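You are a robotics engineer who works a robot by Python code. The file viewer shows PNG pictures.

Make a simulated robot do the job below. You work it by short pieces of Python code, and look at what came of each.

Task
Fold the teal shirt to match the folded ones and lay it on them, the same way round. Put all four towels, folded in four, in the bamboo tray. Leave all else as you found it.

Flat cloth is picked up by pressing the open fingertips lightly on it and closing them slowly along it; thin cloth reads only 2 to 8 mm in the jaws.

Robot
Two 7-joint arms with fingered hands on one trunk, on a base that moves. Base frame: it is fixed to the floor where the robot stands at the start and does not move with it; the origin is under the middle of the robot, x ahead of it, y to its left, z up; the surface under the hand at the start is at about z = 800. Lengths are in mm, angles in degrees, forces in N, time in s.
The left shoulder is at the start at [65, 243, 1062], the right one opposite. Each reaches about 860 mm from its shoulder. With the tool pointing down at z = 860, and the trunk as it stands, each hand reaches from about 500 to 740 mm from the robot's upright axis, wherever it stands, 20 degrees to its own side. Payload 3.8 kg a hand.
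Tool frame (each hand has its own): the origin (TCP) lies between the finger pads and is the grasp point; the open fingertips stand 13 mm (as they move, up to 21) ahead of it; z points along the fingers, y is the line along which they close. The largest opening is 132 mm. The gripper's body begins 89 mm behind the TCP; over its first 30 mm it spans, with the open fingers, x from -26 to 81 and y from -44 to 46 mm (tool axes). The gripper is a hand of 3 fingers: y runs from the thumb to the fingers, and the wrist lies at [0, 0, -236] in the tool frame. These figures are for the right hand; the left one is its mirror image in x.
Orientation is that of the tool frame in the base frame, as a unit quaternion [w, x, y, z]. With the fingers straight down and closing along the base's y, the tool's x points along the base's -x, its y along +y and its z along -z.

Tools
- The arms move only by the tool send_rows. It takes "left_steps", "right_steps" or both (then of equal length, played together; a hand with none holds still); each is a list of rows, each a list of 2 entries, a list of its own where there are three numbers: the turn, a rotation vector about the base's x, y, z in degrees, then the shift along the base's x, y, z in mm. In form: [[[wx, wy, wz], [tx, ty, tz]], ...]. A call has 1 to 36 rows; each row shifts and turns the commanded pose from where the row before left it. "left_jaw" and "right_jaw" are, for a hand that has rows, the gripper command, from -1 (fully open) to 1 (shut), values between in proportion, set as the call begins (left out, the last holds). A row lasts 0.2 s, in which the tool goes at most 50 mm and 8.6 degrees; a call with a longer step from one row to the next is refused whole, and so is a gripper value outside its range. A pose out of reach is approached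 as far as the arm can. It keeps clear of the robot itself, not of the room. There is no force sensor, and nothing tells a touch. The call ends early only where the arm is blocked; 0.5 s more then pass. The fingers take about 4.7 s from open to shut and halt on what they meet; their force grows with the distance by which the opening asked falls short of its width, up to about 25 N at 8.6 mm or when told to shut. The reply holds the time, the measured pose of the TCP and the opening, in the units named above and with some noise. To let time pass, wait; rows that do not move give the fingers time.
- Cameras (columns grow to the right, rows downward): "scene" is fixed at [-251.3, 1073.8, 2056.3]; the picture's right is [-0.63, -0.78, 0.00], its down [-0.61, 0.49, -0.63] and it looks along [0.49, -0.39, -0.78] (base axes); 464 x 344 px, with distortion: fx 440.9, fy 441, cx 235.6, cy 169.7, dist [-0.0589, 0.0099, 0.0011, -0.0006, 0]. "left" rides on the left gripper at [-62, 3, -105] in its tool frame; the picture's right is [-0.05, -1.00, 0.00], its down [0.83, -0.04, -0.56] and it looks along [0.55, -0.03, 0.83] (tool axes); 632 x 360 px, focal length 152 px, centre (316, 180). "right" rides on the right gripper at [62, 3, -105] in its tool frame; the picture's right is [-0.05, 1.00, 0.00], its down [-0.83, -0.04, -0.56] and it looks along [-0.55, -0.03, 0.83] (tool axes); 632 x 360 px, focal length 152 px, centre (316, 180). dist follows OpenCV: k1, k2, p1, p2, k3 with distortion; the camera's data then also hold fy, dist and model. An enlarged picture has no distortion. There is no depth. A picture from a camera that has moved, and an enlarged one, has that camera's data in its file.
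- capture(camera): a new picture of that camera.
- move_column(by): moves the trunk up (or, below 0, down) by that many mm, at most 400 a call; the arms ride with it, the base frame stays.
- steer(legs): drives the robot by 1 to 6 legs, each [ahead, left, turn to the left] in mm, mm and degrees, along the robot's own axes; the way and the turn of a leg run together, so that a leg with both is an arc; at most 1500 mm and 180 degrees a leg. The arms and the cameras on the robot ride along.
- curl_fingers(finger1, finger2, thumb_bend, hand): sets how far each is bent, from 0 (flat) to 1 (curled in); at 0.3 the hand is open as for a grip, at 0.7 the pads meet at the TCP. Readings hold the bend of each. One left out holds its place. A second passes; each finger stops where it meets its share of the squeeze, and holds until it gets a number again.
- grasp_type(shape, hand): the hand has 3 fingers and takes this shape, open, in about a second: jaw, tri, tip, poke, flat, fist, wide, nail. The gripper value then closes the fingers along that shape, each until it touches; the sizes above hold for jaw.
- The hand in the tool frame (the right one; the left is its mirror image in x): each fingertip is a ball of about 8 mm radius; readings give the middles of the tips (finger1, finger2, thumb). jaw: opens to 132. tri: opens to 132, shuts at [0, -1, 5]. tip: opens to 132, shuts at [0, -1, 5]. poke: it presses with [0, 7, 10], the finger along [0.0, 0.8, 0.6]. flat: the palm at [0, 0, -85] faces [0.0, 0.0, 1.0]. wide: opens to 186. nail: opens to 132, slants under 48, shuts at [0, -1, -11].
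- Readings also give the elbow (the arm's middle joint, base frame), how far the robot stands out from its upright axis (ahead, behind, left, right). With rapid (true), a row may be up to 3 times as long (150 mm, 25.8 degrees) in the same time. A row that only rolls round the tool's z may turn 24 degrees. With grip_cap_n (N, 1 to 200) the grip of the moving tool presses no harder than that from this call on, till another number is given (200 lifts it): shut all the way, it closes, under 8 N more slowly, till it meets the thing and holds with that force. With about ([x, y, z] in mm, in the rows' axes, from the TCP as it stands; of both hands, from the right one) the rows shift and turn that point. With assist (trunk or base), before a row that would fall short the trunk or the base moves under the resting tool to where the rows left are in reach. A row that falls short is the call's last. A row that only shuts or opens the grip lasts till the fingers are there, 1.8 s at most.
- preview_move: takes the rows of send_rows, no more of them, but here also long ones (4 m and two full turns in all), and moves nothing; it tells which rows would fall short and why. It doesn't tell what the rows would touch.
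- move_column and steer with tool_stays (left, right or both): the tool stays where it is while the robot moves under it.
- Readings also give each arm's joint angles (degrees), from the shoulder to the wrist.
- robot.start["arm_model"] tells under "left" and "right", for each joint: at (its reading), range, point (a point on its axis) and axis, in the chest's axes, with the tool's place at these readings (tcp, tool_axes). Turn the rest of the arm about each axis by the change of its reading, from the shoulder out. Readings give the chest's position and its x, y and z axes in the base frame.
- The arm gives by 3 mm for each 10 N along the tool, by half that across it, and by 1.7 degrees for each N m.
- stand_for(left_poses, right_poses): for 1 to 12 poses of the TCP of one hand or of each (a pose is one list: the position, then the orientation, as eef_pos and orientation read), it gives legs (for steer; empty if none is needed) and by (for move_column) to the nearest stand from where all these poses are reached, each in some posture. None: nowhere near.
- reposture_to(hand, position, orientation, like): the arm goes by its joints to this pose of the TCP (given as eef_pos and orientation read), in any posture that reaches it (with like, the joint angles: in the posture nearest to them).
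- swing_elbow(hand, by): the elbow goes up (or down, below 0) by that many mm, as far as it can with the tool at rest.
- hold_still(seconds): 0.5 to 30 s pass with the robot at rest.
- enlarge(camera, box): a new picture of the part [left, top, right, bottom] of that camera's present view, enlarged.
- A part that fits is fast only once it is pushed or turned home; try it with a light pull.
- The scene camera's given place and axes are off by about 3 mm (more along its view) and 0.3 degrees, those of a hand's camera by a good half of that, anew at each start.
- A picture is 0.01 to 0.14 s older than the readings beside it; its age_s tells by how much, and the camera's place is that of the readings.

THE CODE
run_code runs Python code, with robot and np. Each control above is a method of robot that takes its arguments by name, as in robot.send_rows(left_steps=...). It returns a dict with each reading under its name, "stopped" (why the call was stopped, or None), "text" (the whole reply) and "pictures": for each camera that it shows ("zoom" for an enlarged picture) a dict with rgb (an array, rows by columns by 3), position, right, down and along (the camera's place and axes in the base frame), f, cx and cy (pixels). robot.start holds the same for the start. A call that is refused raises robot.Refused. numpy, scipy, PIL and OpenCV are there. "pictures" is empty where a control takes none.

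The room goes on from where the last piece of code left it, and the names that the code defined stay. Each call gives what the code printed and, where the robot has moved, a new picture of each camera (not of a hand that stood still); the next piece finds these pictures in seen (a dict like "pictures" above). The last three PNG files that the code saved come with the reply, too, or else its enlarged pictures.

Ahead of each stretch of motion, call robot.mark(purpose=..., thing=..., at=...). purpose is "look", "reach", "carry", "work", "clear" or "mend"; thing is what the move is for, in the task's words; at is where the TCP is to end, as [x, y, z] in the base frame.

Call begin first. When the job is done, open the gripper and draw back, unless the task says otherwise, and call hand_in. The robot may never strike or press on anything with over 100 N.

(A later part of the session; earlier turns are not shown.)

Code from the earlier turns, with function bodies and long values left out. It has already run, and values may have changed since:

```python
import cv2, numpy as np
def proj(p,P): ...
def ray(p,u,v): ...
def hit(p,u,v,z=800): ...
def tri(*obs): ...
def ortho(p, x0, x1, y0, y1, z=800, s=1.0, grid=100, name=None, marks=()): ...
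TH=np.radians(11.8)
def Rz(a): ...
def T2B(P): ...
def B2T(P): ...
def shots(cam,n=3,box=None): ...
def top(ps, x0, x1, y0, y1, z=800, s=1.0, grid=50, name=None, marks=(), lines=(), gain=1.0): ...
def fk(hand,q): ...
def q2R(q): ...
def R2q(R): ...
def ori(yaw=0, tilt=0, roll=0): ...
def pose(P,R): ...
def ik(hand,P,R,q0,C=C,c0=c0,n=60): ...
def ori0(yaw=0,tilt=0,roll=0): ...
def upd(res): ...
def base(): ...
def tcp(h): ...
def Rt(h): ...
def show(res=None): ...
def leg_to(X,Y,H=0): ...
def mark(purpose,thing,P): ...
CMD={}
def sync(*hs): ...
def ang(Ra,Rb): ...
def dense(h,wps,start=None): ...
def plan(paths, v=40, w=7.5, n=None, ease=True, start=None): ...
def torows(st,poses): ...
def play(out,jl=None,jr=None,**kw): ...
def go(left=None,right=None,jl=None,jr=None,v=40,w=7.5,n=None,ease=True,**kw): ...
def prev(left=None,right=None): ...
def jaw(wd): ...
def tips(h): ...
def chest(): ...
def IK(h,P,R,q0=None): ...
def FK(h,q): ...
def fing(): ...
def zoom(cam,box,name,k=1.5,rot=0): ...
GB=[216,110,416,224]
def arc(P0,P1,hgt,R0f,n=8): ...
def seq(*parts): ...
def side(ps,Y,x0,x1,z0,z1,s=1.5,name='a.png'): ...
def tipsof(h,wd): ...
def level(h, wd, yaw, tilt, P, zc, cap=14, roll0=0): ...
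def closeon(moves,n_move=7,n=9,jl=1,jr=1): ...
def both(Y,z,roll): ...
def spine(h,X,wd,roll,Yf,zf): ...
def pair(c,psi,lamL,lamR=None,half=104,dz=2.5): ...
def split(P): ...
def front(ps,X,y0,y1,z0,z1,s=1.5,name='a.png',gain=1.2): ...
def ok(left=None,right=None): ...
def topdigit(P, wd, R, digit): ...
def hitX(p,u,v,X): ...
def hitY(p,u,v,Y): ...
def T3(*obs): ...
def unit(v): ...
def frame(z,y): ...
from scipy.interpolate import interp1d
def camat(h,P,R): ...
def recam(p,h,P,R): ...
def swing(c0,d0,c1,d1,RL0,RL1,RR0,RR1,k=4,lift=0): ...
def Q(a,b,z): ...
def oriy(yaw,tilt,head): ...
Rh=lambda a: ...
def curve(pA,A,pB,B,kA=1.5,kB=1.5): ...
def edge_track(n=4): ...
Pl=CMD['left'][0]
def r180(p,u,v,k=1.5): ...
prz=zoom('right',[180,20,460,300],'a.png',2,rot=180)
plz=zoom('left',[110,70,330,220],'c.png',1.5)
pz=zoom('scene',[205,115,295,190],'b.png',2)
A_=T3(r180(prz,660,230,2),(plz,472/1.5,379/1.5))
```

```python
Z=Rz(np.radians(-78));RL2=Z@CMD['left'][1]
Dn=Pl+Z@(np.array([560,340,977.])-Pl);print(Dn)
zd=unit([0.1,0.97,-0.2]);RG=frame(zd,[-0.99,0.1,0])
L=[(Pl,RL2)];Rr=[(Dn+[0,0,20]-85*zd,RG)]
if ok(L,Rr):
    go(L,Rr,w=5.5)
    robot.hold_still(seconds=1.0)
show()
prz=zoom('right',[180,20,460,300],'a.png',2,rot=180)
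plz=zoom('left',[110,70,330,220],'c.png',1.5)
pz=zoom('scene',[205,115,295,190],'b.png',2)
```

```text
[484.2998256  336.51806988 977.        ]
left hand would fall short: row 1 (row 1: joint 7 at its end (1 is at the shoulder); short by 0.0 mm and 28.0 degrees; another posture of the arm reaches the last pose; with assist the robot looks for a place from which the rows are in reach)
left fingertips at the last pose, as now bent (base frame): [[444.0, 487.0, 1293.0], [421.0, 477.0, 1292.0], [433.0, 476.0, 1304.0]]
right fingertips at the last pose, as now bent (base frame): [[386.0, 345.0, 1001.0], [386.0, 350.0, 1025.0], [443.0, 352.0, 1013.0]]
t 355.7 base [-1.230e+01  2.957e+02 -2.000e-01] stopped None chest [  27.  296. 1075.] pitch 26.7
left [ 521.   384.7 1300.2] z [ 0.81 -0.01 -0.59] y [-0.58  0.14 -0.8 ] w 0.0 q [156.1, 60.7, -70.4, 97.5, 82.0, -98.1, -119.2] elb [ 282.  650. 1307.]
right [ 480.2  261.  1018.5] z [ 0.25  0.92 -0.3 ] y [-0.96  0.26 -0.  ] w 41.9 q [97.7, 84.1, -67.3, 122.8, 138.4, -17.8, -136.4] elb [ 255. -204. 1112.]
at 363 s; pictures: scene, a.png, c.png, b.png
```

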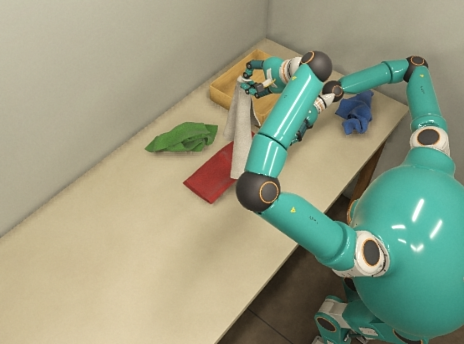

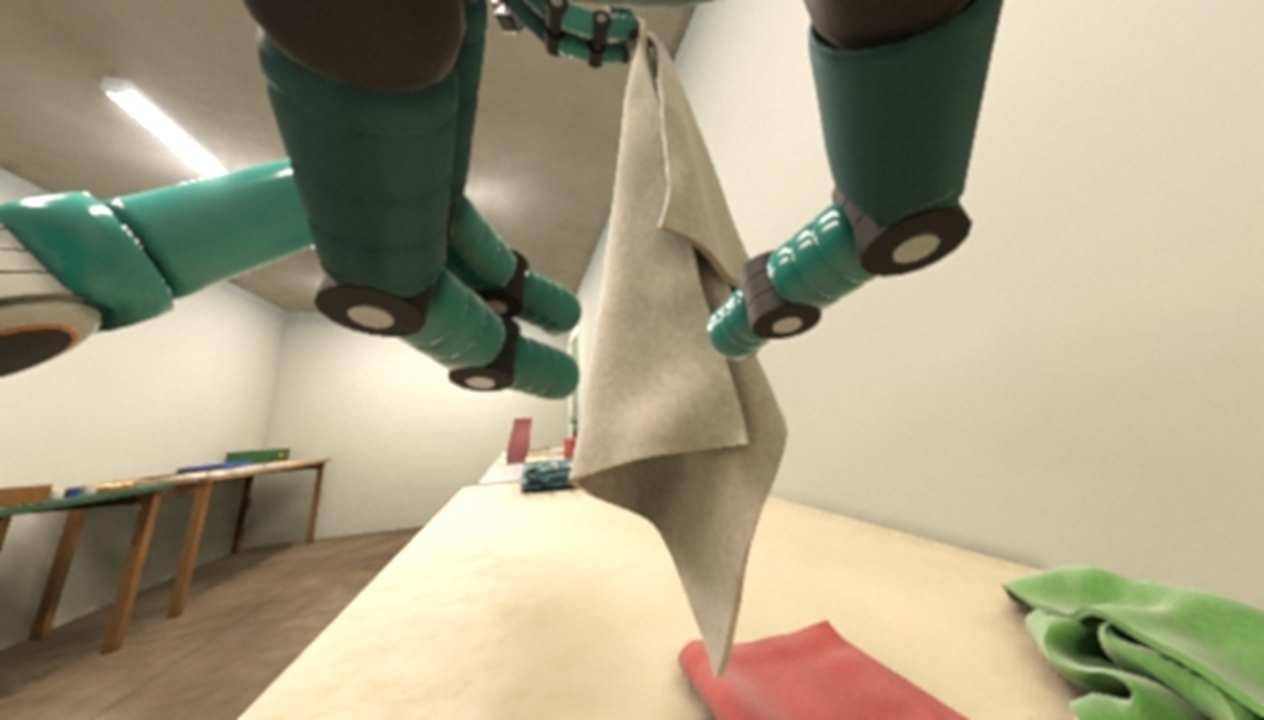

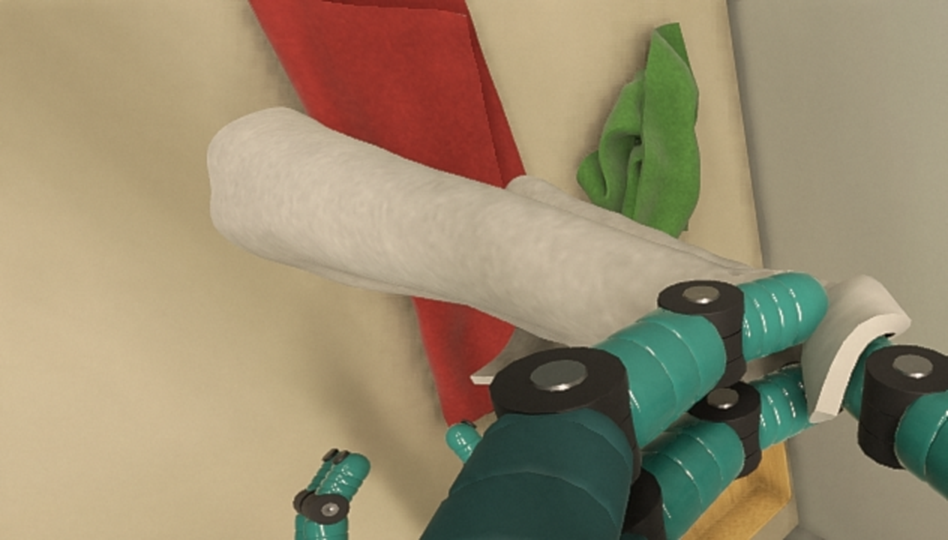

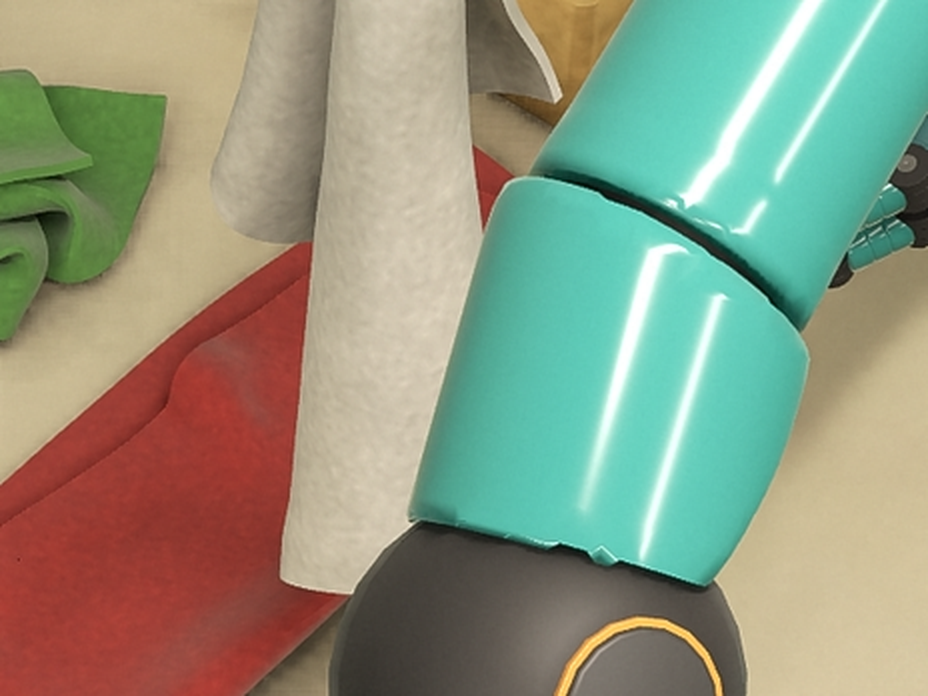

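```python
Z=Rz(np.radians(-46));RL2=Z@CMD['left'][1]
Dn=Pl+Z@(np.array([560,340,977.])-Pl);print(Dn)
zd=unit([-0.33,0.92,-0.2]);RG=frame(zd,[-0.94,-0.33,0])
L=[(Pl,RL2)];Rr=[(Dn+[0,0,20]-85*zd,RG)]
if ok(L+L,Rr+[(Dn+[0,0,20]+18*zd,RG)]):
    go(L,Rr,w=5)
    upd(robot.hold_still(seconds=1.0))
show()
prz=zoom('right',[180,20,460,300],'a.png',2,rot=180)
plz=zoom('left',[110,70,330,220],'c.png',1.5)
pz=zoom('scene',[205,115,295,190],'b.png',2)
```

```text
[515.4160438  324.96678132 977.        ]
rows 12 err {'left': [1.0, 0.1, -0.2, np.float64(0.1)], 'right': [-0.4, 0.1, 0.4, np.float64(0.2)]} w 0.0 41.9 stopped None
t 367.2 base [-1.230e+01  2.957e+02 -2.000e-01] stopped None chest [  27.  296. 1076.] pitch 26.6
left [ 521.   385.1 1300.4] z [ 0.56 -0.58 -0.59] y [-0.3   0.51 -0.8 ] w 0.0 q [140.1, 73.8, -56.5, 93.2, 106.9, -75.7, -170.2] elb [ 279.  724. 1246.]
right [ 543.2  246.5 1014.3] z [-0.33  0.92 -0.2 ] y [-0.94 -0.33  0.  ] w 41.9 q [87.8, 48.2, -35.5, 66.4, 141.0, -85.4, -163.3] elb [351. -82. 997.]
at 367 s; pictures: scene, right, left, a.png, c.png, b.png
```

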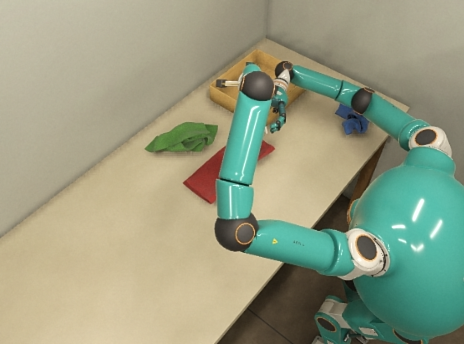

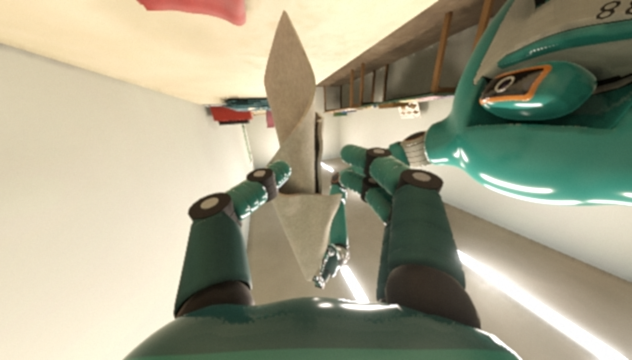

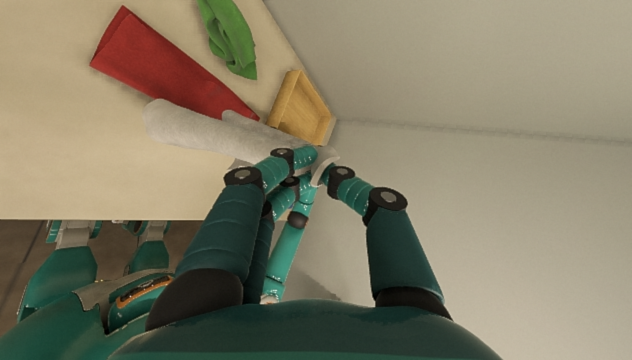

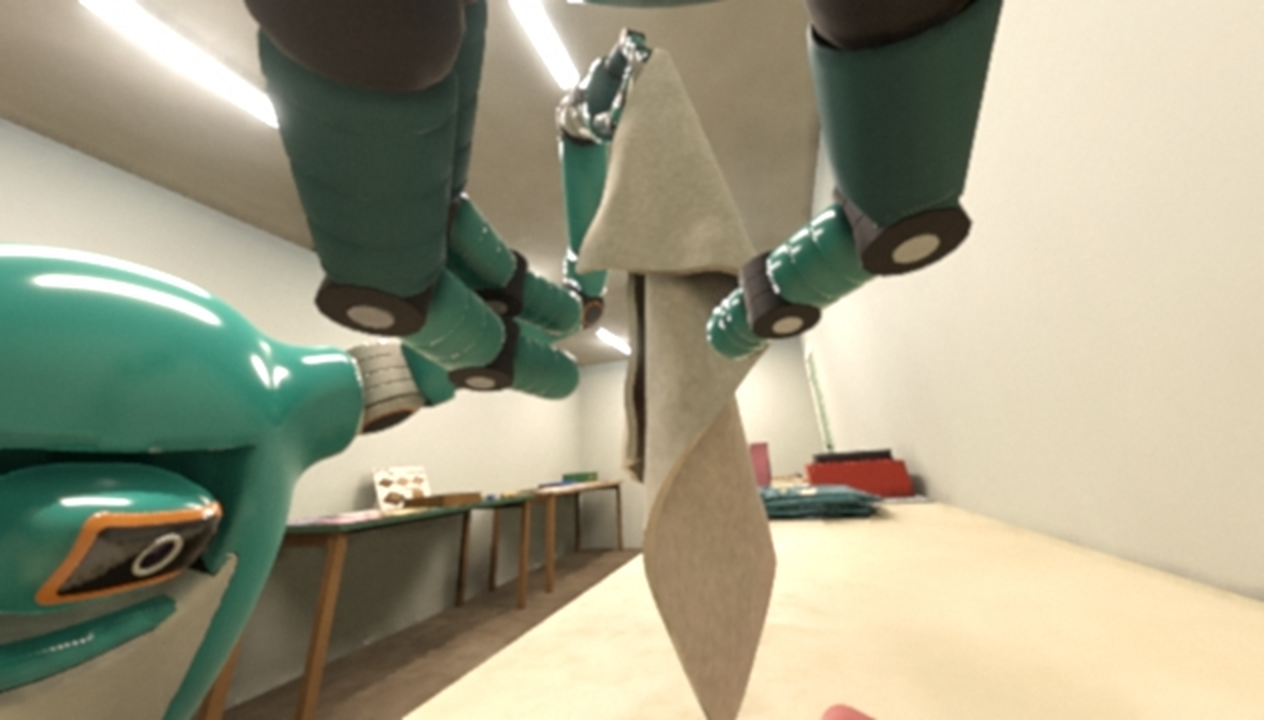

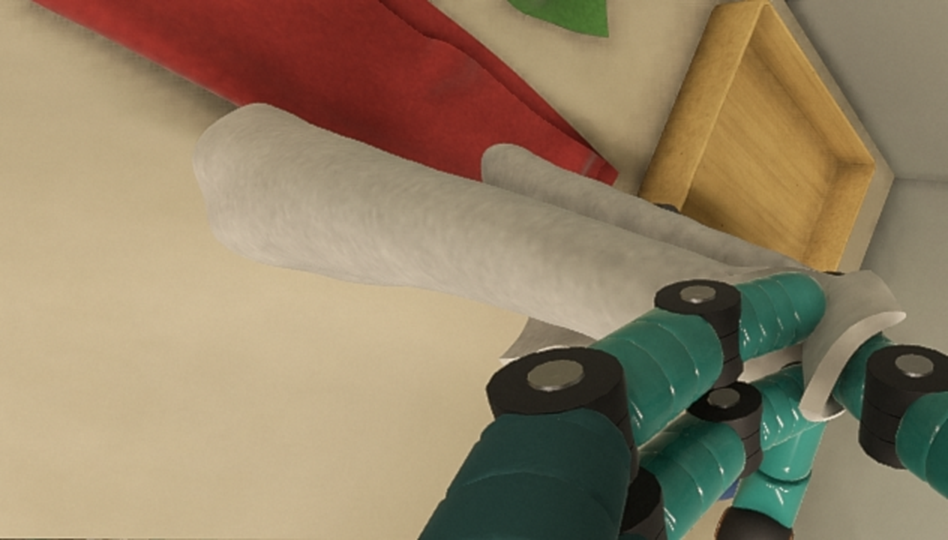

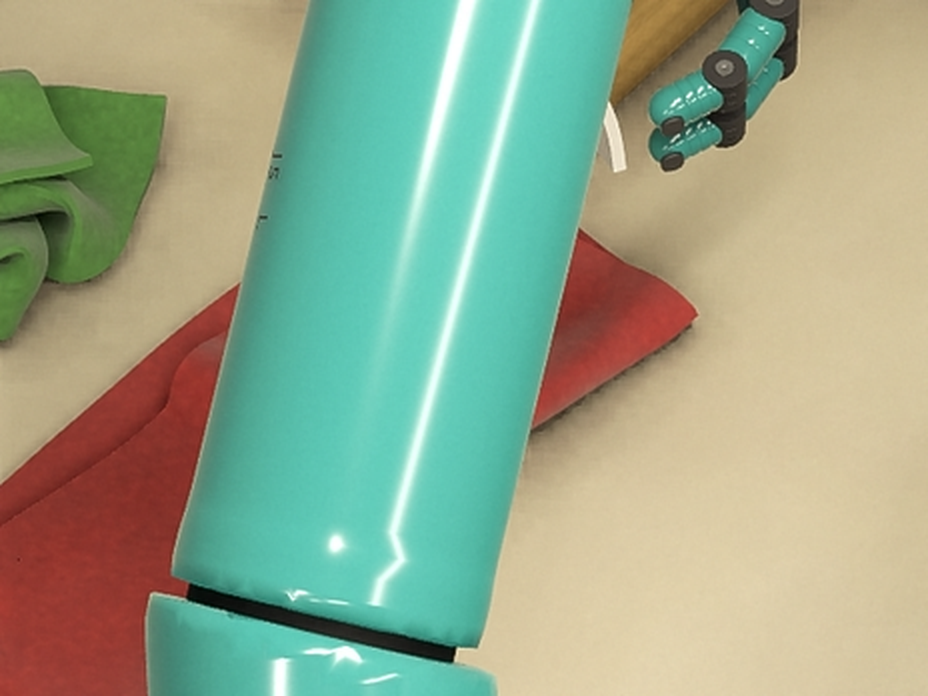

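```python
prz=zoom('right',[270,90,370,180],'a.png',2,rot=180)
print(B2T(prz['position']))
for Y in(320,340,360,380,400,420):
    d=hitY(*r180(prz,620,470,2),Y);print(Y,d.round(0),np.linalg.norm(d-tcp('left')).round(0))
```

```text
[578.45732043 136.59435726 975.        ]
320 [509. 320. 978.] 329.0
340 [501. 340. 978.] 326.0
360 [494. 360. 979.] 324.0
380 [486. 380. 979.] 323.0
400 [479. 400. 979.] 324.0
420 [471. 420. 980.] 326.0
at 367 s; pictures: a.png
```

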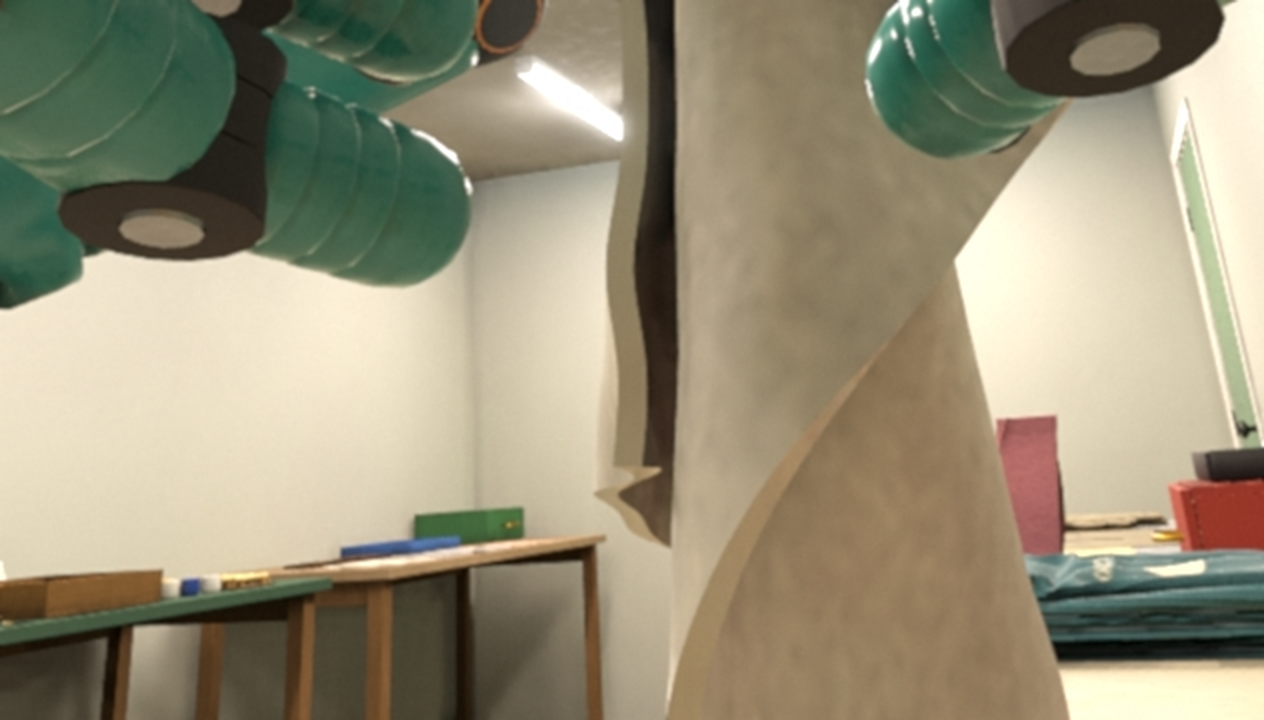

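```python
prz0=prz
fd=unit([-0.35,0.94,0]);fn=np.array([0.94,0.35,0])
Dn=np.array([510,318,978.])
zd=unit([0.15,0.97,-0.2]);RG=frame(zd,[-0.98,0.15,0]);Mg=Rz(-TH)@RG
def tcp_for_thumb(T,w): return np.array(T)-Mg@np.array([0,-(w/2+8.5),4])
T0=Dn+[0,0,20]-36*fd-3*fn
P=tcp_for_thumb(T0,110);print(P)
if ok(right=[(P,RG)]):
    go(right=[(P,RG)],jr=jaw(110),n=11)
show();fing();print(tips('right'))
pr=robot.capture(camera='right')['pictures']['right'];uv=proj(pr,T2B(Dn));print(uv)
prz=zoom('right',[uv[0]-80,uv[1]-40,uv[0]+80,uv[1]+75],'a.png',2,rot=180)
plz=zoom('left',[110,70,330,220],'c.png',1.5)
```

```text
[456.3880642  289.03970775 998.77949355]
rows 11 err {'right': [-0.0, 0.6, -0.2, np.float64(0.2)]} w 0.0 109.4 stopped None
t 369.8 base [-1.230e+01  2.957e+02 -2.000e-01] stopped None chest [  27.  296. 1076.] pitch 26.6
left [ 521.   385.2 1300.3] z [ 0.56 -0.58 -0.59] y [-0.3   0.51 -0.8 ] w 0.0 q [140.0, 73.8, -56.5, 93.3, 106.9, -75.6, -170.2] elb [ 279.  724. 1246.]
right [456.4 289.6 998.6] z [ 0.15  0.97 -0.2 ] y [-0.99  0.15 -0.  ] w 109.4 q [65.0, 63.1, -29.6, 121.2, 111.2, -34.8, -123.4] elb [ 261. -178.  962.]
left [[-11.9, 6.7, 5.5], [12.3, 3.7, 6.4], [0.4, -7.5, 3.9]] [0.7, 0.71, 0.7] tipz [1293.1 1292.2 1304. ]
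right [[12.5, 63.4, 4.7], [-11.6, 62.7, 5.0], [-0.1, -64.0, 4.9]] [0.37, 0.37, 0.37] tipz [ 985.4 1008.9  997.8]
[[ 394.06756512  301.48607996  985.3522071 ]
 [ 395.53392283  306.45605808 1008.90086126]
 [ 520.33971479  284.43756917  997.77205004]]
[265.68651764 141.69945184]
at 370 s; pictures: scene, right, a.png, c.png
```

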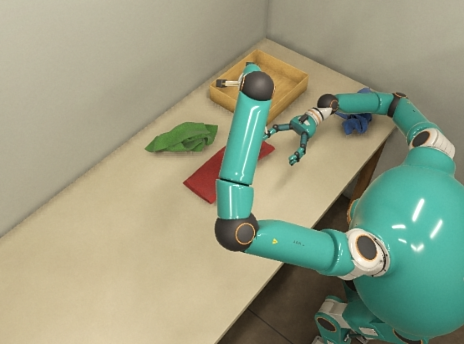

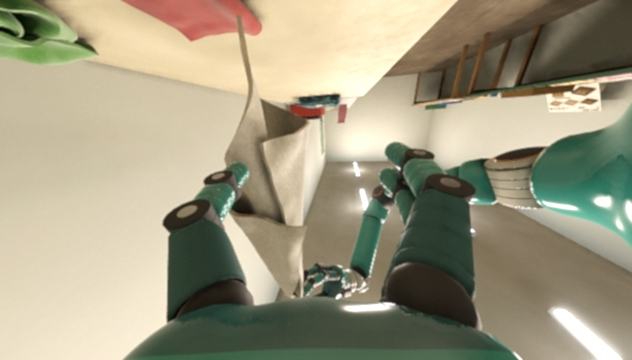

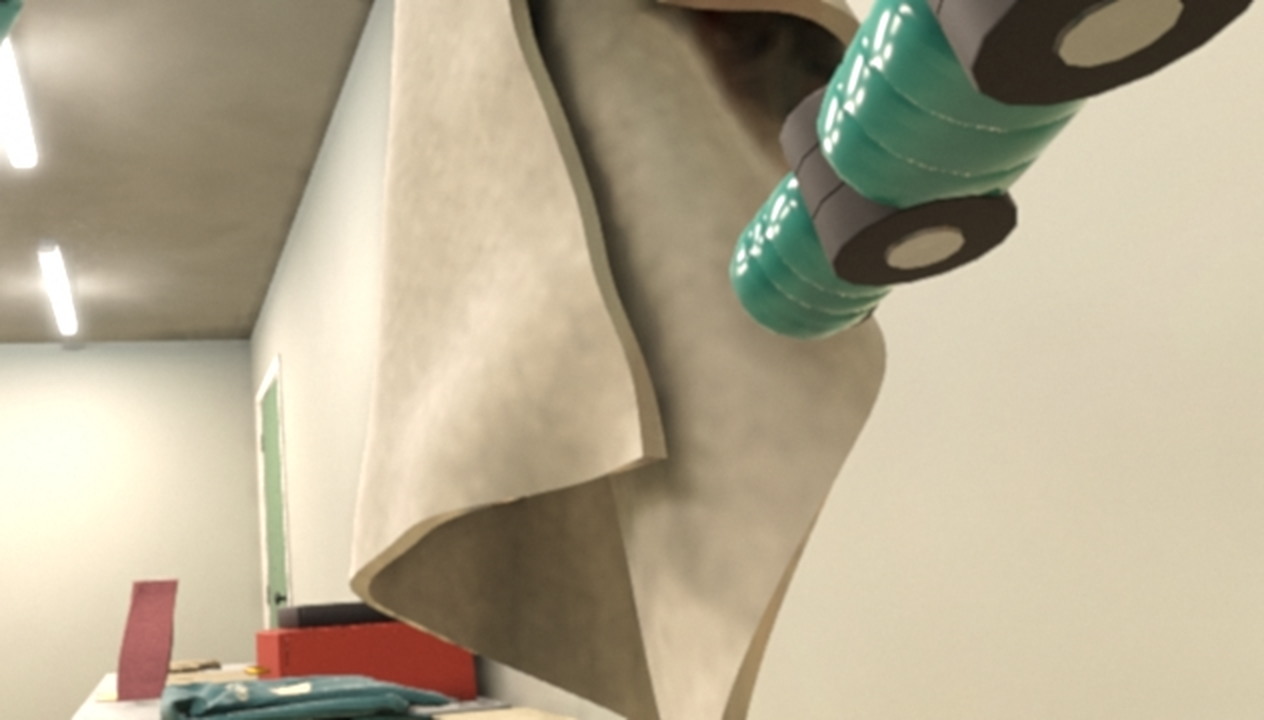

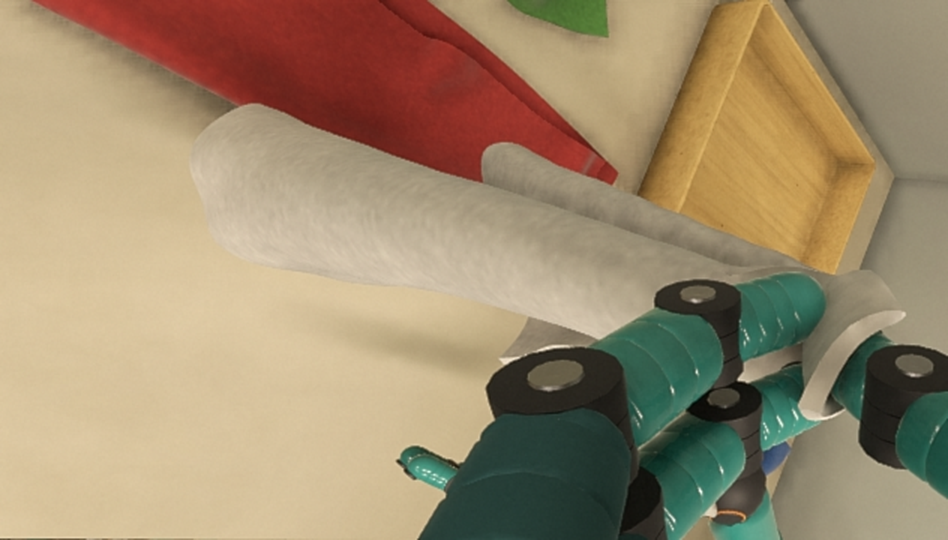

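```python
Dn,e=T3(r180(prz0,630,467,2),r180(prz,655,457,2));print('D',Dn,e)
def fl(P):
    d=np.array(P)-Dn;return np.round([d@fd,d@fn,d[2]],1)
def c180(pA,A,pB,B):
    f=lambda p,L:[(p['rgb'].shape[1]-1-u/2,p['rgb'].shape[0]-1-v/2) for u,v in L]
    A=np.array(f(pA,A));B=np.array(f(pB,B))
    ss=interp1d(np.arange(len(B)),B,axis=0)(np.linspace(0,len(B)-1,150))
    for u,v in A:
        r=[T3((pB,a,b),(pA,u,v)) for a,b in ss];k=np.argmin([np.max(x[1]) for x in r]);print(r[k],k,'flap coords',fl(r[k][0]))
print('flap edge');c180(prz0,[(630,380),(623,300),(624,220),(633,120),(634,20)],prz,[(655,457),(645,385),(615,310),(592,220),(560,120),(520,10)])
print('body edge');c180(prz0,[(950,265),(865,370),(790,465),(735,560),(695,660)],prz,[(878,315),(885,370),(865,430),(825,500),(790,570),(760,640),(738,715)])
print('thumb',fl(tips('right')[2]))
```

```text
D [512.9 314.  978.3] [0. 0.]
flap edge
(array([513.4, 314.2, 990.4]), array([0., 0.])) 32 flap coords [ 0.   0.5 12.1]
(array([ 512. ,  316.4, 1002.4]), array([0.1, 0.1])) 59 flap coords [ 2.6 -0.  24.1]
(array([ 512.1,  318.3, 1015.3]), array([0., 0.])) 82 flap coords [ 4.3  0.8 37. ]
(array([ 512.7,  323.2, 1033.1]), array([0.1, 0.1])) 107 flap coords [ 8.7  3.  54.8]
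(array([ 512.3,  327.7, 1052.5]), array([0.2, 0.2])) 129 flap coords [13.   4.2 74.2]
body edge
(array([ 561.9,  317.6, 1002.3]), array([0.3, 0.3])) 0 flap coords [-13.7  47.3  24. ]
(array([549.8, 306.7, 988.4]), array([0., 0.])) 28 flap coords [-19.7  32.1  10.1]
(array([539.1, 303.5, 977.2]), array([0.1, 0.1])) 56 flap coords [-19.   21.   -1.1]
(array([530. , 305.8, 965.9]), array([0., 0.])) 86 flap coords [-13.7  13.2 -12.4]
(array([522.5, 309.4, 953.9]), array([0., 0.])) 119 flap coords [ -7.7   7.4 -24.4]
thumb [-30.3  -3.4  19.5]
at 370 s; pictures: none, as the robot has not moved
```

```python
h_,w_=prz['rgb'].shape[:2];uv=proj(prz,T2B(tips('right')[2]));print('thumb px',(w_-1-uv[0])*2,(h_-1-uv[1])*2)
def TF(a,l,z=21): return tcp_for_thumb(Dn+a*fd+l*fn+[0,0,z],111)
rows=[(-24,5),(-16,13),(-12,15),(16,15),(24,0),(25,-7)]
play({'right':[(TF(a,l),RG) for a,l in rows]})
print(fl(tips('right')[2]))
uv=proj(pr,T2B(Dn))
pa=zoom('right',[170,100,330,215],'a.png',2,rot=180)
plz=zoom('left',[110,70,330,220],'c.png',1.5)
```

```text
thumb px 787.1926660818501 273.36183996580434
rows 6 err {'right': [-0.7, 0.1, -0.5, np.float64(0.1)]} w 0.0 109.4 stopped None
[26.  -7.3 20.4]
at 373 s; pictures: scene, right, a.png, c.png
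```

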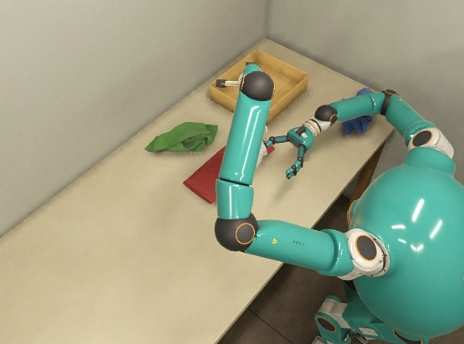

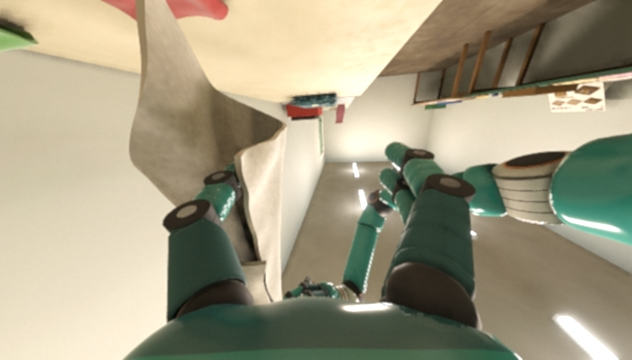

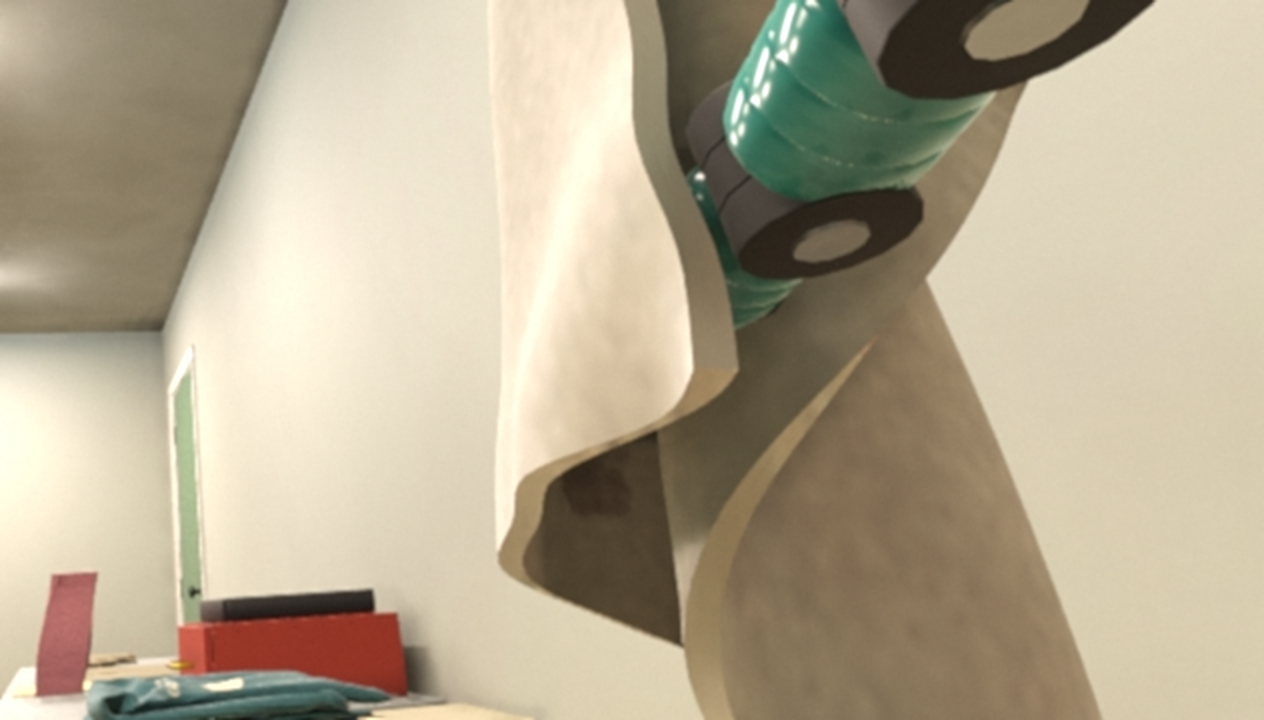

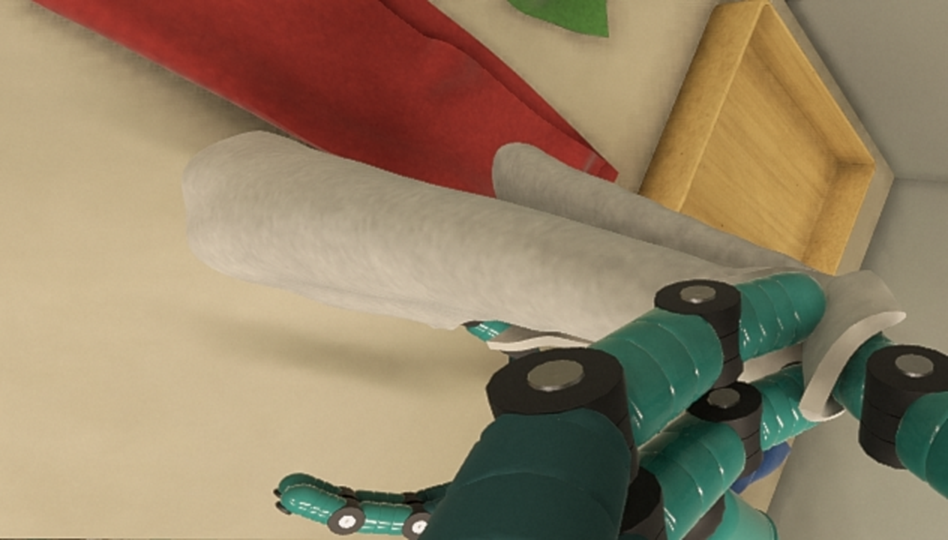

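```python
for q in[(450,328),(430,325),(463,325)]:
    d,e=T3(r180(pa,714,370,2),(plz,q[0]/1.5,q[1]/1.5));print(d,e,fl(d),np.linalg.norm(d-B2T(pa['position'])).round(0))
print(proj(plz,T2B(tips('right')[2]))*1.5,proj(plz,T2B(tips('right')[1]))*1.5,pa['f'])
cam=B2T(pa['position']);rr=Rz(-TH)@ray(*r180(pa,714,370,2))
for dd in(95,105,115,125,135): print(dd,fl(cam+dd*rr),(proj(plz,T2B(cam+dd*rr))*1.5).round(0))
plz2=zoom('left',[195,140,265,185],'c.png',1.5)
pa2=zoom('right',[205,130,275,185],'a.png',2,rot=180)
```

```text
[483.5 315.6 981.1] [2.3 2.3] [ 11.8 -27.1   2.8] 116.0
[484.7 323.7 981.4] [1.9 1.9] [ 18.9 -23.1   3.1] 123.0
[485.3 312.2 981.8] [5.9 5.9] [  7.9 -26.6   3.5] 114.0
[431.86030639 302.92540564] [306.48984376 510.47718598] 475.9
95 [  3.  -45.5  -1.4] [459. 355.]
105 [  8.2 -37.1   0.4] [451. 344.]
115 [ 13.3 -28.7   2.2] [443. 332.]
125 [ 18.5 -20.3   3.9] [435. 319.]
135 [ 23.7 -11.9   5.7] [426. 306.]
at 377 s; pictures: c.png, a.png
```

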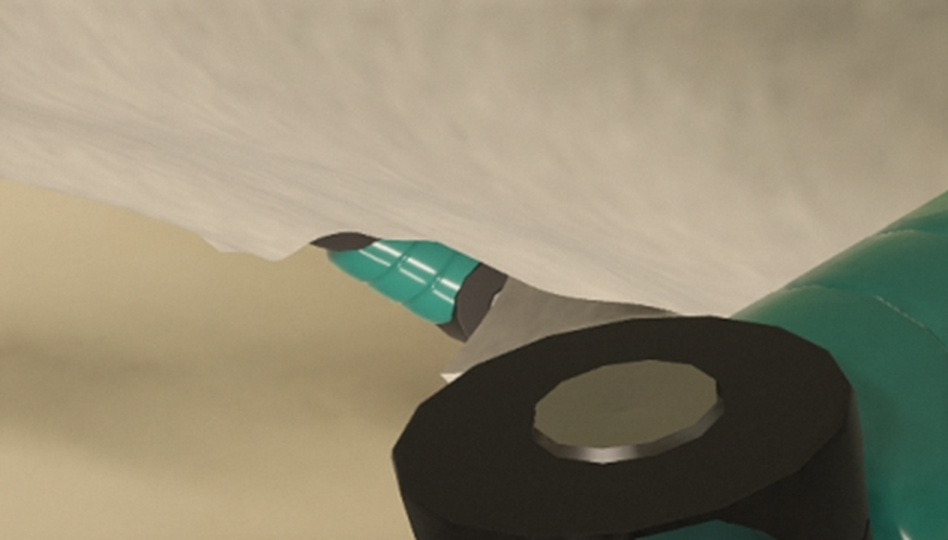

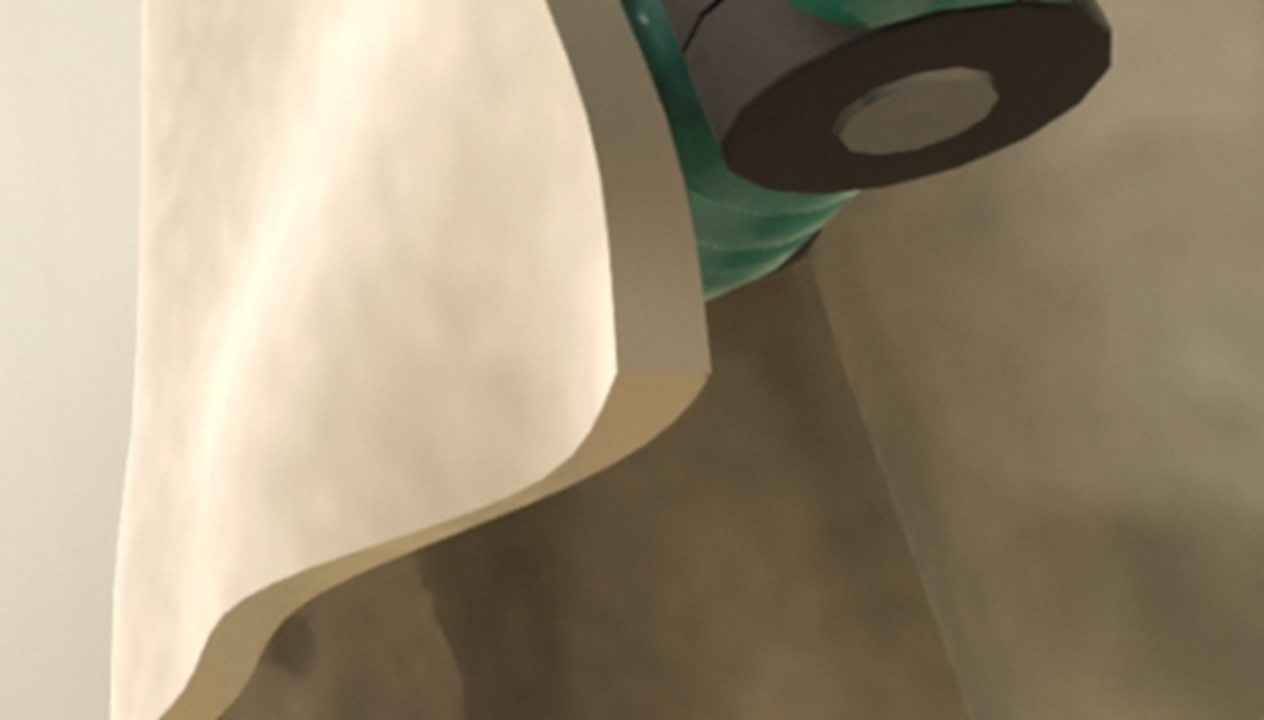

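```python
P0=CMD['right'][0];P1=P0+Mg@np.array([0,-43,8.])
o={'right':[(P0+(P1-P0)*min(1,(i+0.5)/19),RG) for i in range(23)]}
play(o,jr=1);fing()
pa=zoom('right',GB,'a.png',1.5,rot=180)
pb=zoom('right',[150,40,480,260],'b.png',1.5,rot=180)
print(np.linalg.norm(tcp('left')-tcp('right')))
```

```text
rows 23 err {'right': [-1.0, -0.1, -0.9, np.float64(0.2)]} w 0.0 0.0 stopped None
left [[-11.9, 6.7, 5.5], [12.3, 3.7, 6.4], [0.4, -7.5, 3.9]] [0.7, 0.71, 0.7] tipz [1293.1 1292.2 1304. ]
right [[11.8, 2.0, 5.7], [-11.7, 3.4, 6.0], [-0.3, -9.7, 4.8]] [0.72, 0.72, 0.7] tipz [ 984.9 1007.9  996.9]
308.99885113055024
at 382 s; pictures: scene, right, a.png, b.png
```

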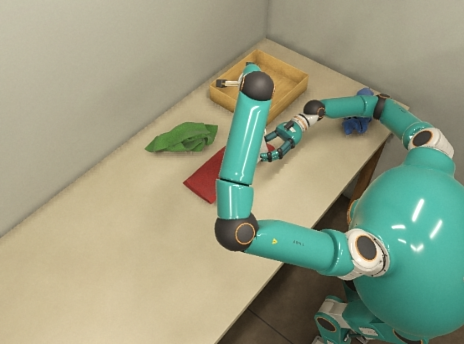

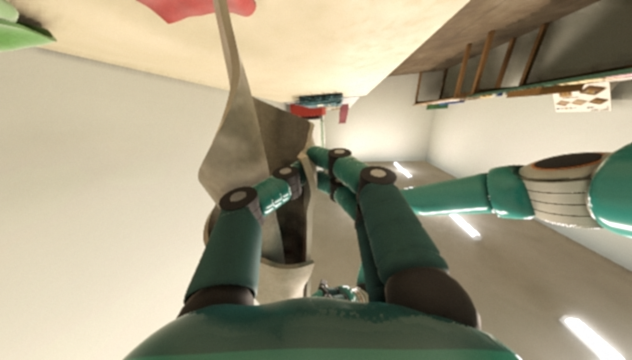

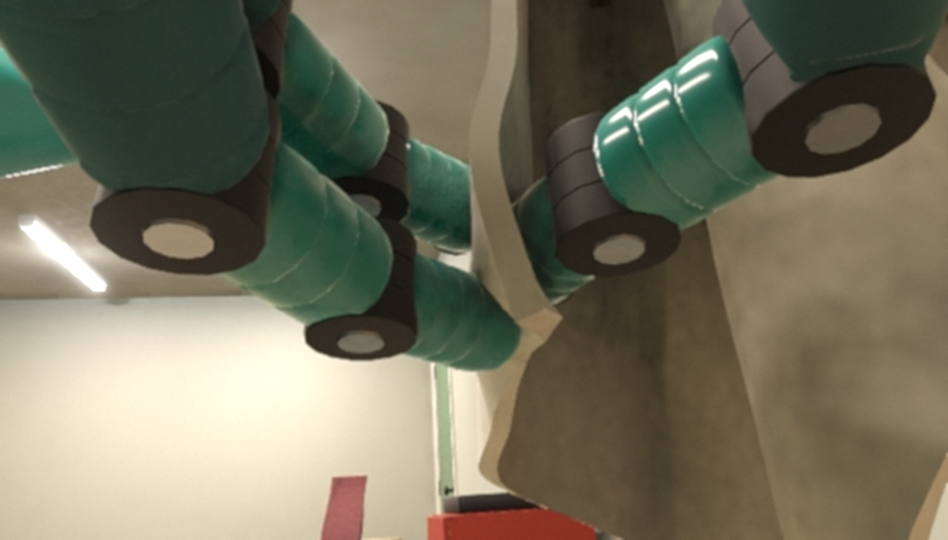

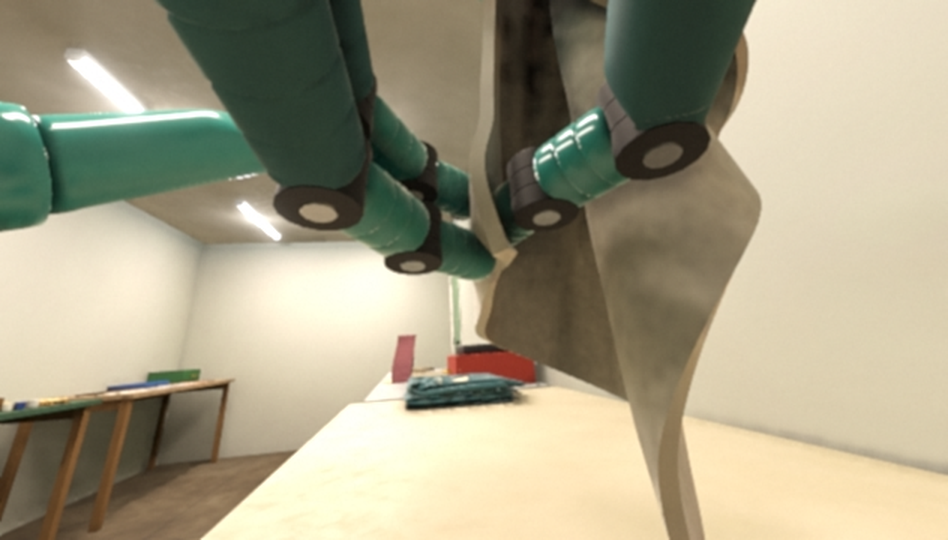

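```python
L0,RL0=CMD['left'];R0,RR0=CMD['right']
L,Rr=swing((L0+R0)/2,L0-R0,np.array([520,330,1135.]),np.array([0,312,0.]),RL0,ori(90,40,-18),RR0,ori(90,40))
if ok(L,Rr):
    mark('work','white towel',L[-1][0])
    go(L,Rr,v=28)
    upd(robot.hold_still(seconds=0.6))
show();fing()
pz=zoom('scene',[185,80,335,215],'a.png',2)
pl=robot.capture(camera='left')['pictures']['left'];pr=robot.capture(camera='right')['pictures']['right']
plz=zoom('left',[130,80,450,310],'b.png',1.5);prz=zoom('right',[180,80,500,310],'c.png',1.5)
```

```text
rows 14 err {'left': [0.8, -0.3, 0.7, np.float64(0.3)], 'right': [-0.8, 0.1, -0.3, np.float64(0.2)]} w 0.0 0.0 stopped None
t 386.5 base [-1.230e+01  2.957e+02 -2.000e-01] stopped None chest [  27.  296. 1076.] pitch 26.6
left [ 520.9  485.5 1135.3] z [ 0.65 -0.24 -0.73] y [-0.76 -0.2  -0.61] w 0.0 q [131.7, 89.6, -66.9, 118.9, 92.8, -74.7, -108.5] elb [ 229.  788. 1207.]
right [ 518.7  173.9 1134.6] z [ 0.64  0.   -0.77] y [-0.77  0.   -0.64] w 0.0 q [128.5, 64.4, -55.6, 113.8, 80.1, -102.5, -104.5] elb [ 326. -101. 1204.]
left [[-11.9, 6.7, 5.5], [12.3, 3.7, 6.4], [0.2, -6.1, 4.1]] [0.7, 0.71, 0.7] tipz [1123.5 1132.2 1136.1]
right [[12.4, 0.7, 4.8], [-11.7, 1.9, 7.1], [-0.3, -9.7, 4.8]] [0.73, 0.72, 0.7] tipz [1130.4 1128.  1137.2]
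at 389 s; pictures: scene, right, left, a.png, b.png, c.png
```

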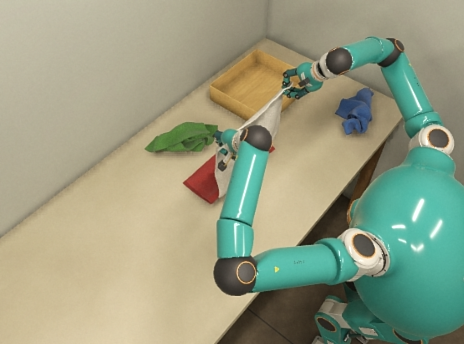

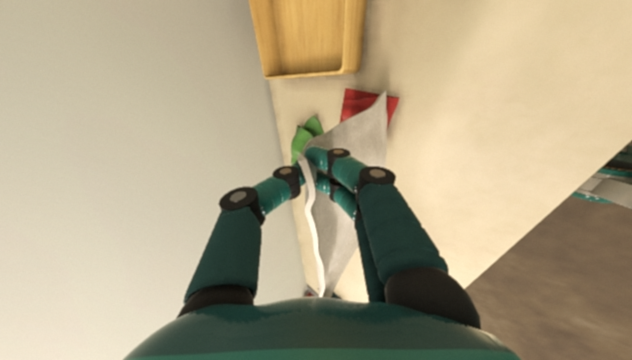

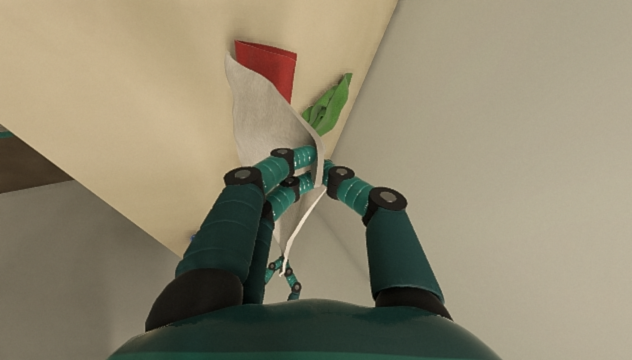

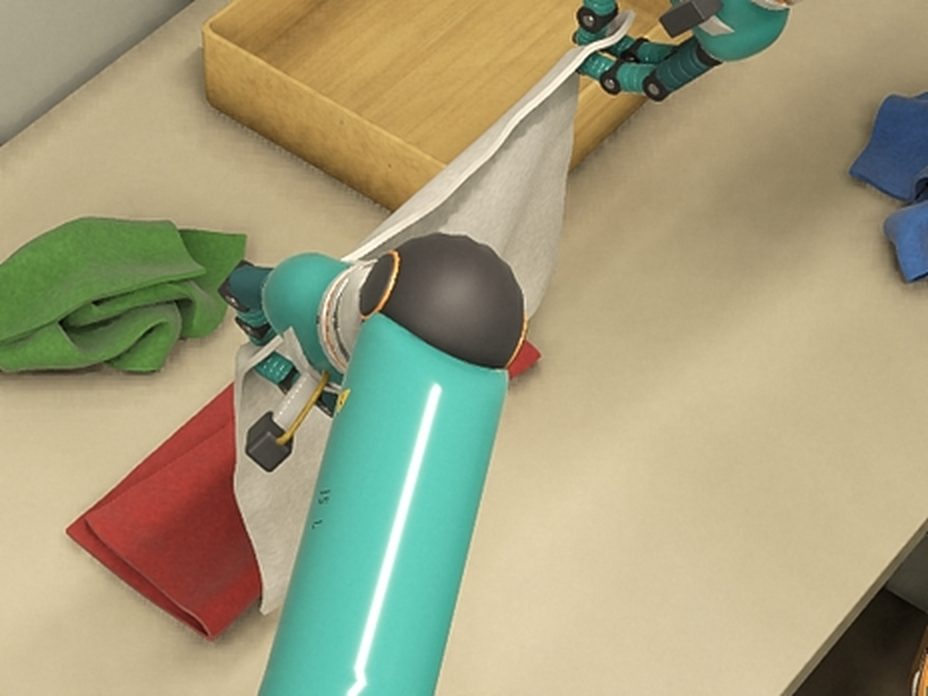

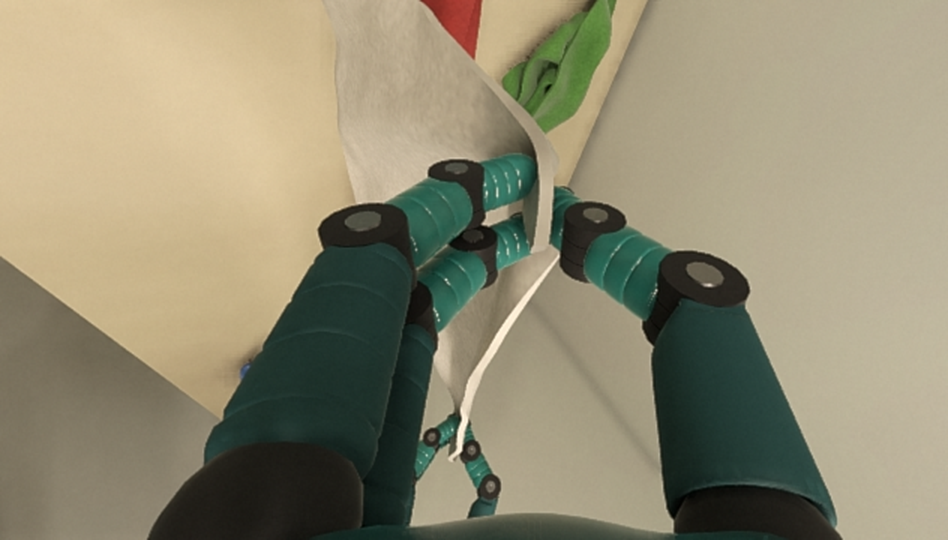

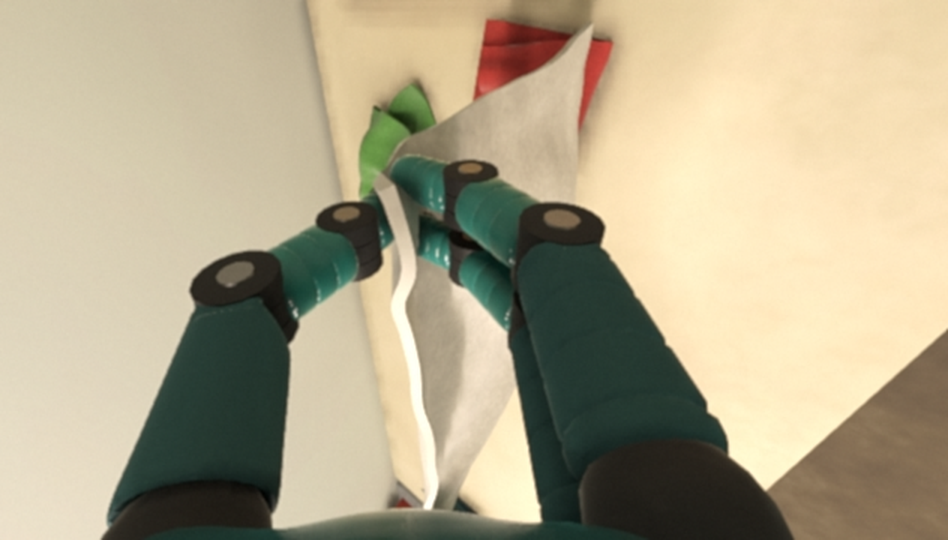

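```python
print('BL',T3((pz,263/2,613/2),(pl,228,52)));print('BR',[B2T(hit(pr,386,91,z)).round(0) for z in(855,870)])
YL,YR=486,174
wp=[(512,1090,36),(488,1045,30),(412,962,14),(348,908,0)]
L=[((x,YL,z),ori(90,t,-18)) for x,z,t in wp];Rr=[((x,YR,z),ori(90,t)) for x,z,t in wp]
if ok(L+[((500,YL,835),ori(90,-25,-18))],Rr+[((500,YR,835),ori(90,-25))]):
    mark('work','white towel',L[-1][0])
    go(L,Rr,v=22)
show();fing()
S=shots('scene',5,(200,130,320,240))
top(S,290,620,100,580,z=804,s=2,name='a.png')
Ls=shots('left',2);Rs=shots('right',2)
top(Ls,290,620,100,580,z=804,s=2,name='b.png');top(Rs,290,620,100,580,z=804,s=2,name='c.png')
```

```text
BL (array([541.3, 489.7, 866.8]), array([4.1, 4.1]))
BR [array([567., 141., 855.]), array([562., 140., 870.])]
rows 16 err {'left': [0.6, -0.5, 0.3, np.float64(0.2)], 'right': [-1.6, -0.4, -0.7, np.float64(0.3)]} w 0.0 0.0 stopped None
t 395.5 base [-1.230e+01  2.957e+02 -2.000e-01] stopped None chest [  27.  296. 1075.] pitch 26.7
left [348.6 485.5 908.3] z [-0.   -0.31 -0.95] y [-1.  0. -0.] w 0.0 q [112.1, 97.0, -76.6, 137.6, 111.2, -66.8, -116.3] elb [ 202.  817. 1162.]
right [346.4 173.6 907.3] z [-0. -0. -1.] y [-1. -0.  0.] w 0.0 q [107.0, 63.8, -60.0, 132.7, 101.0, -96.1, -86.2] elb [ 338. -122. 1108.]
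left [[-12.3, 8.3, 6.1], [12.3, 3.7, 6.4], [0.2, -6.1, 4.1]] [0.7, 0.71, 0.7] tipz [898.7 906.  904.5]
right [[12.4, 0.7, 4.8], [-11.7, 1.9, 7.1], [-0.3, -9.7, 4.8]] [0.73, 0.72, 0.7] tipz [902.6 900.2 902.5]
at 403 s; pictures: scene, right, left, a.png, b.png, c.png
```

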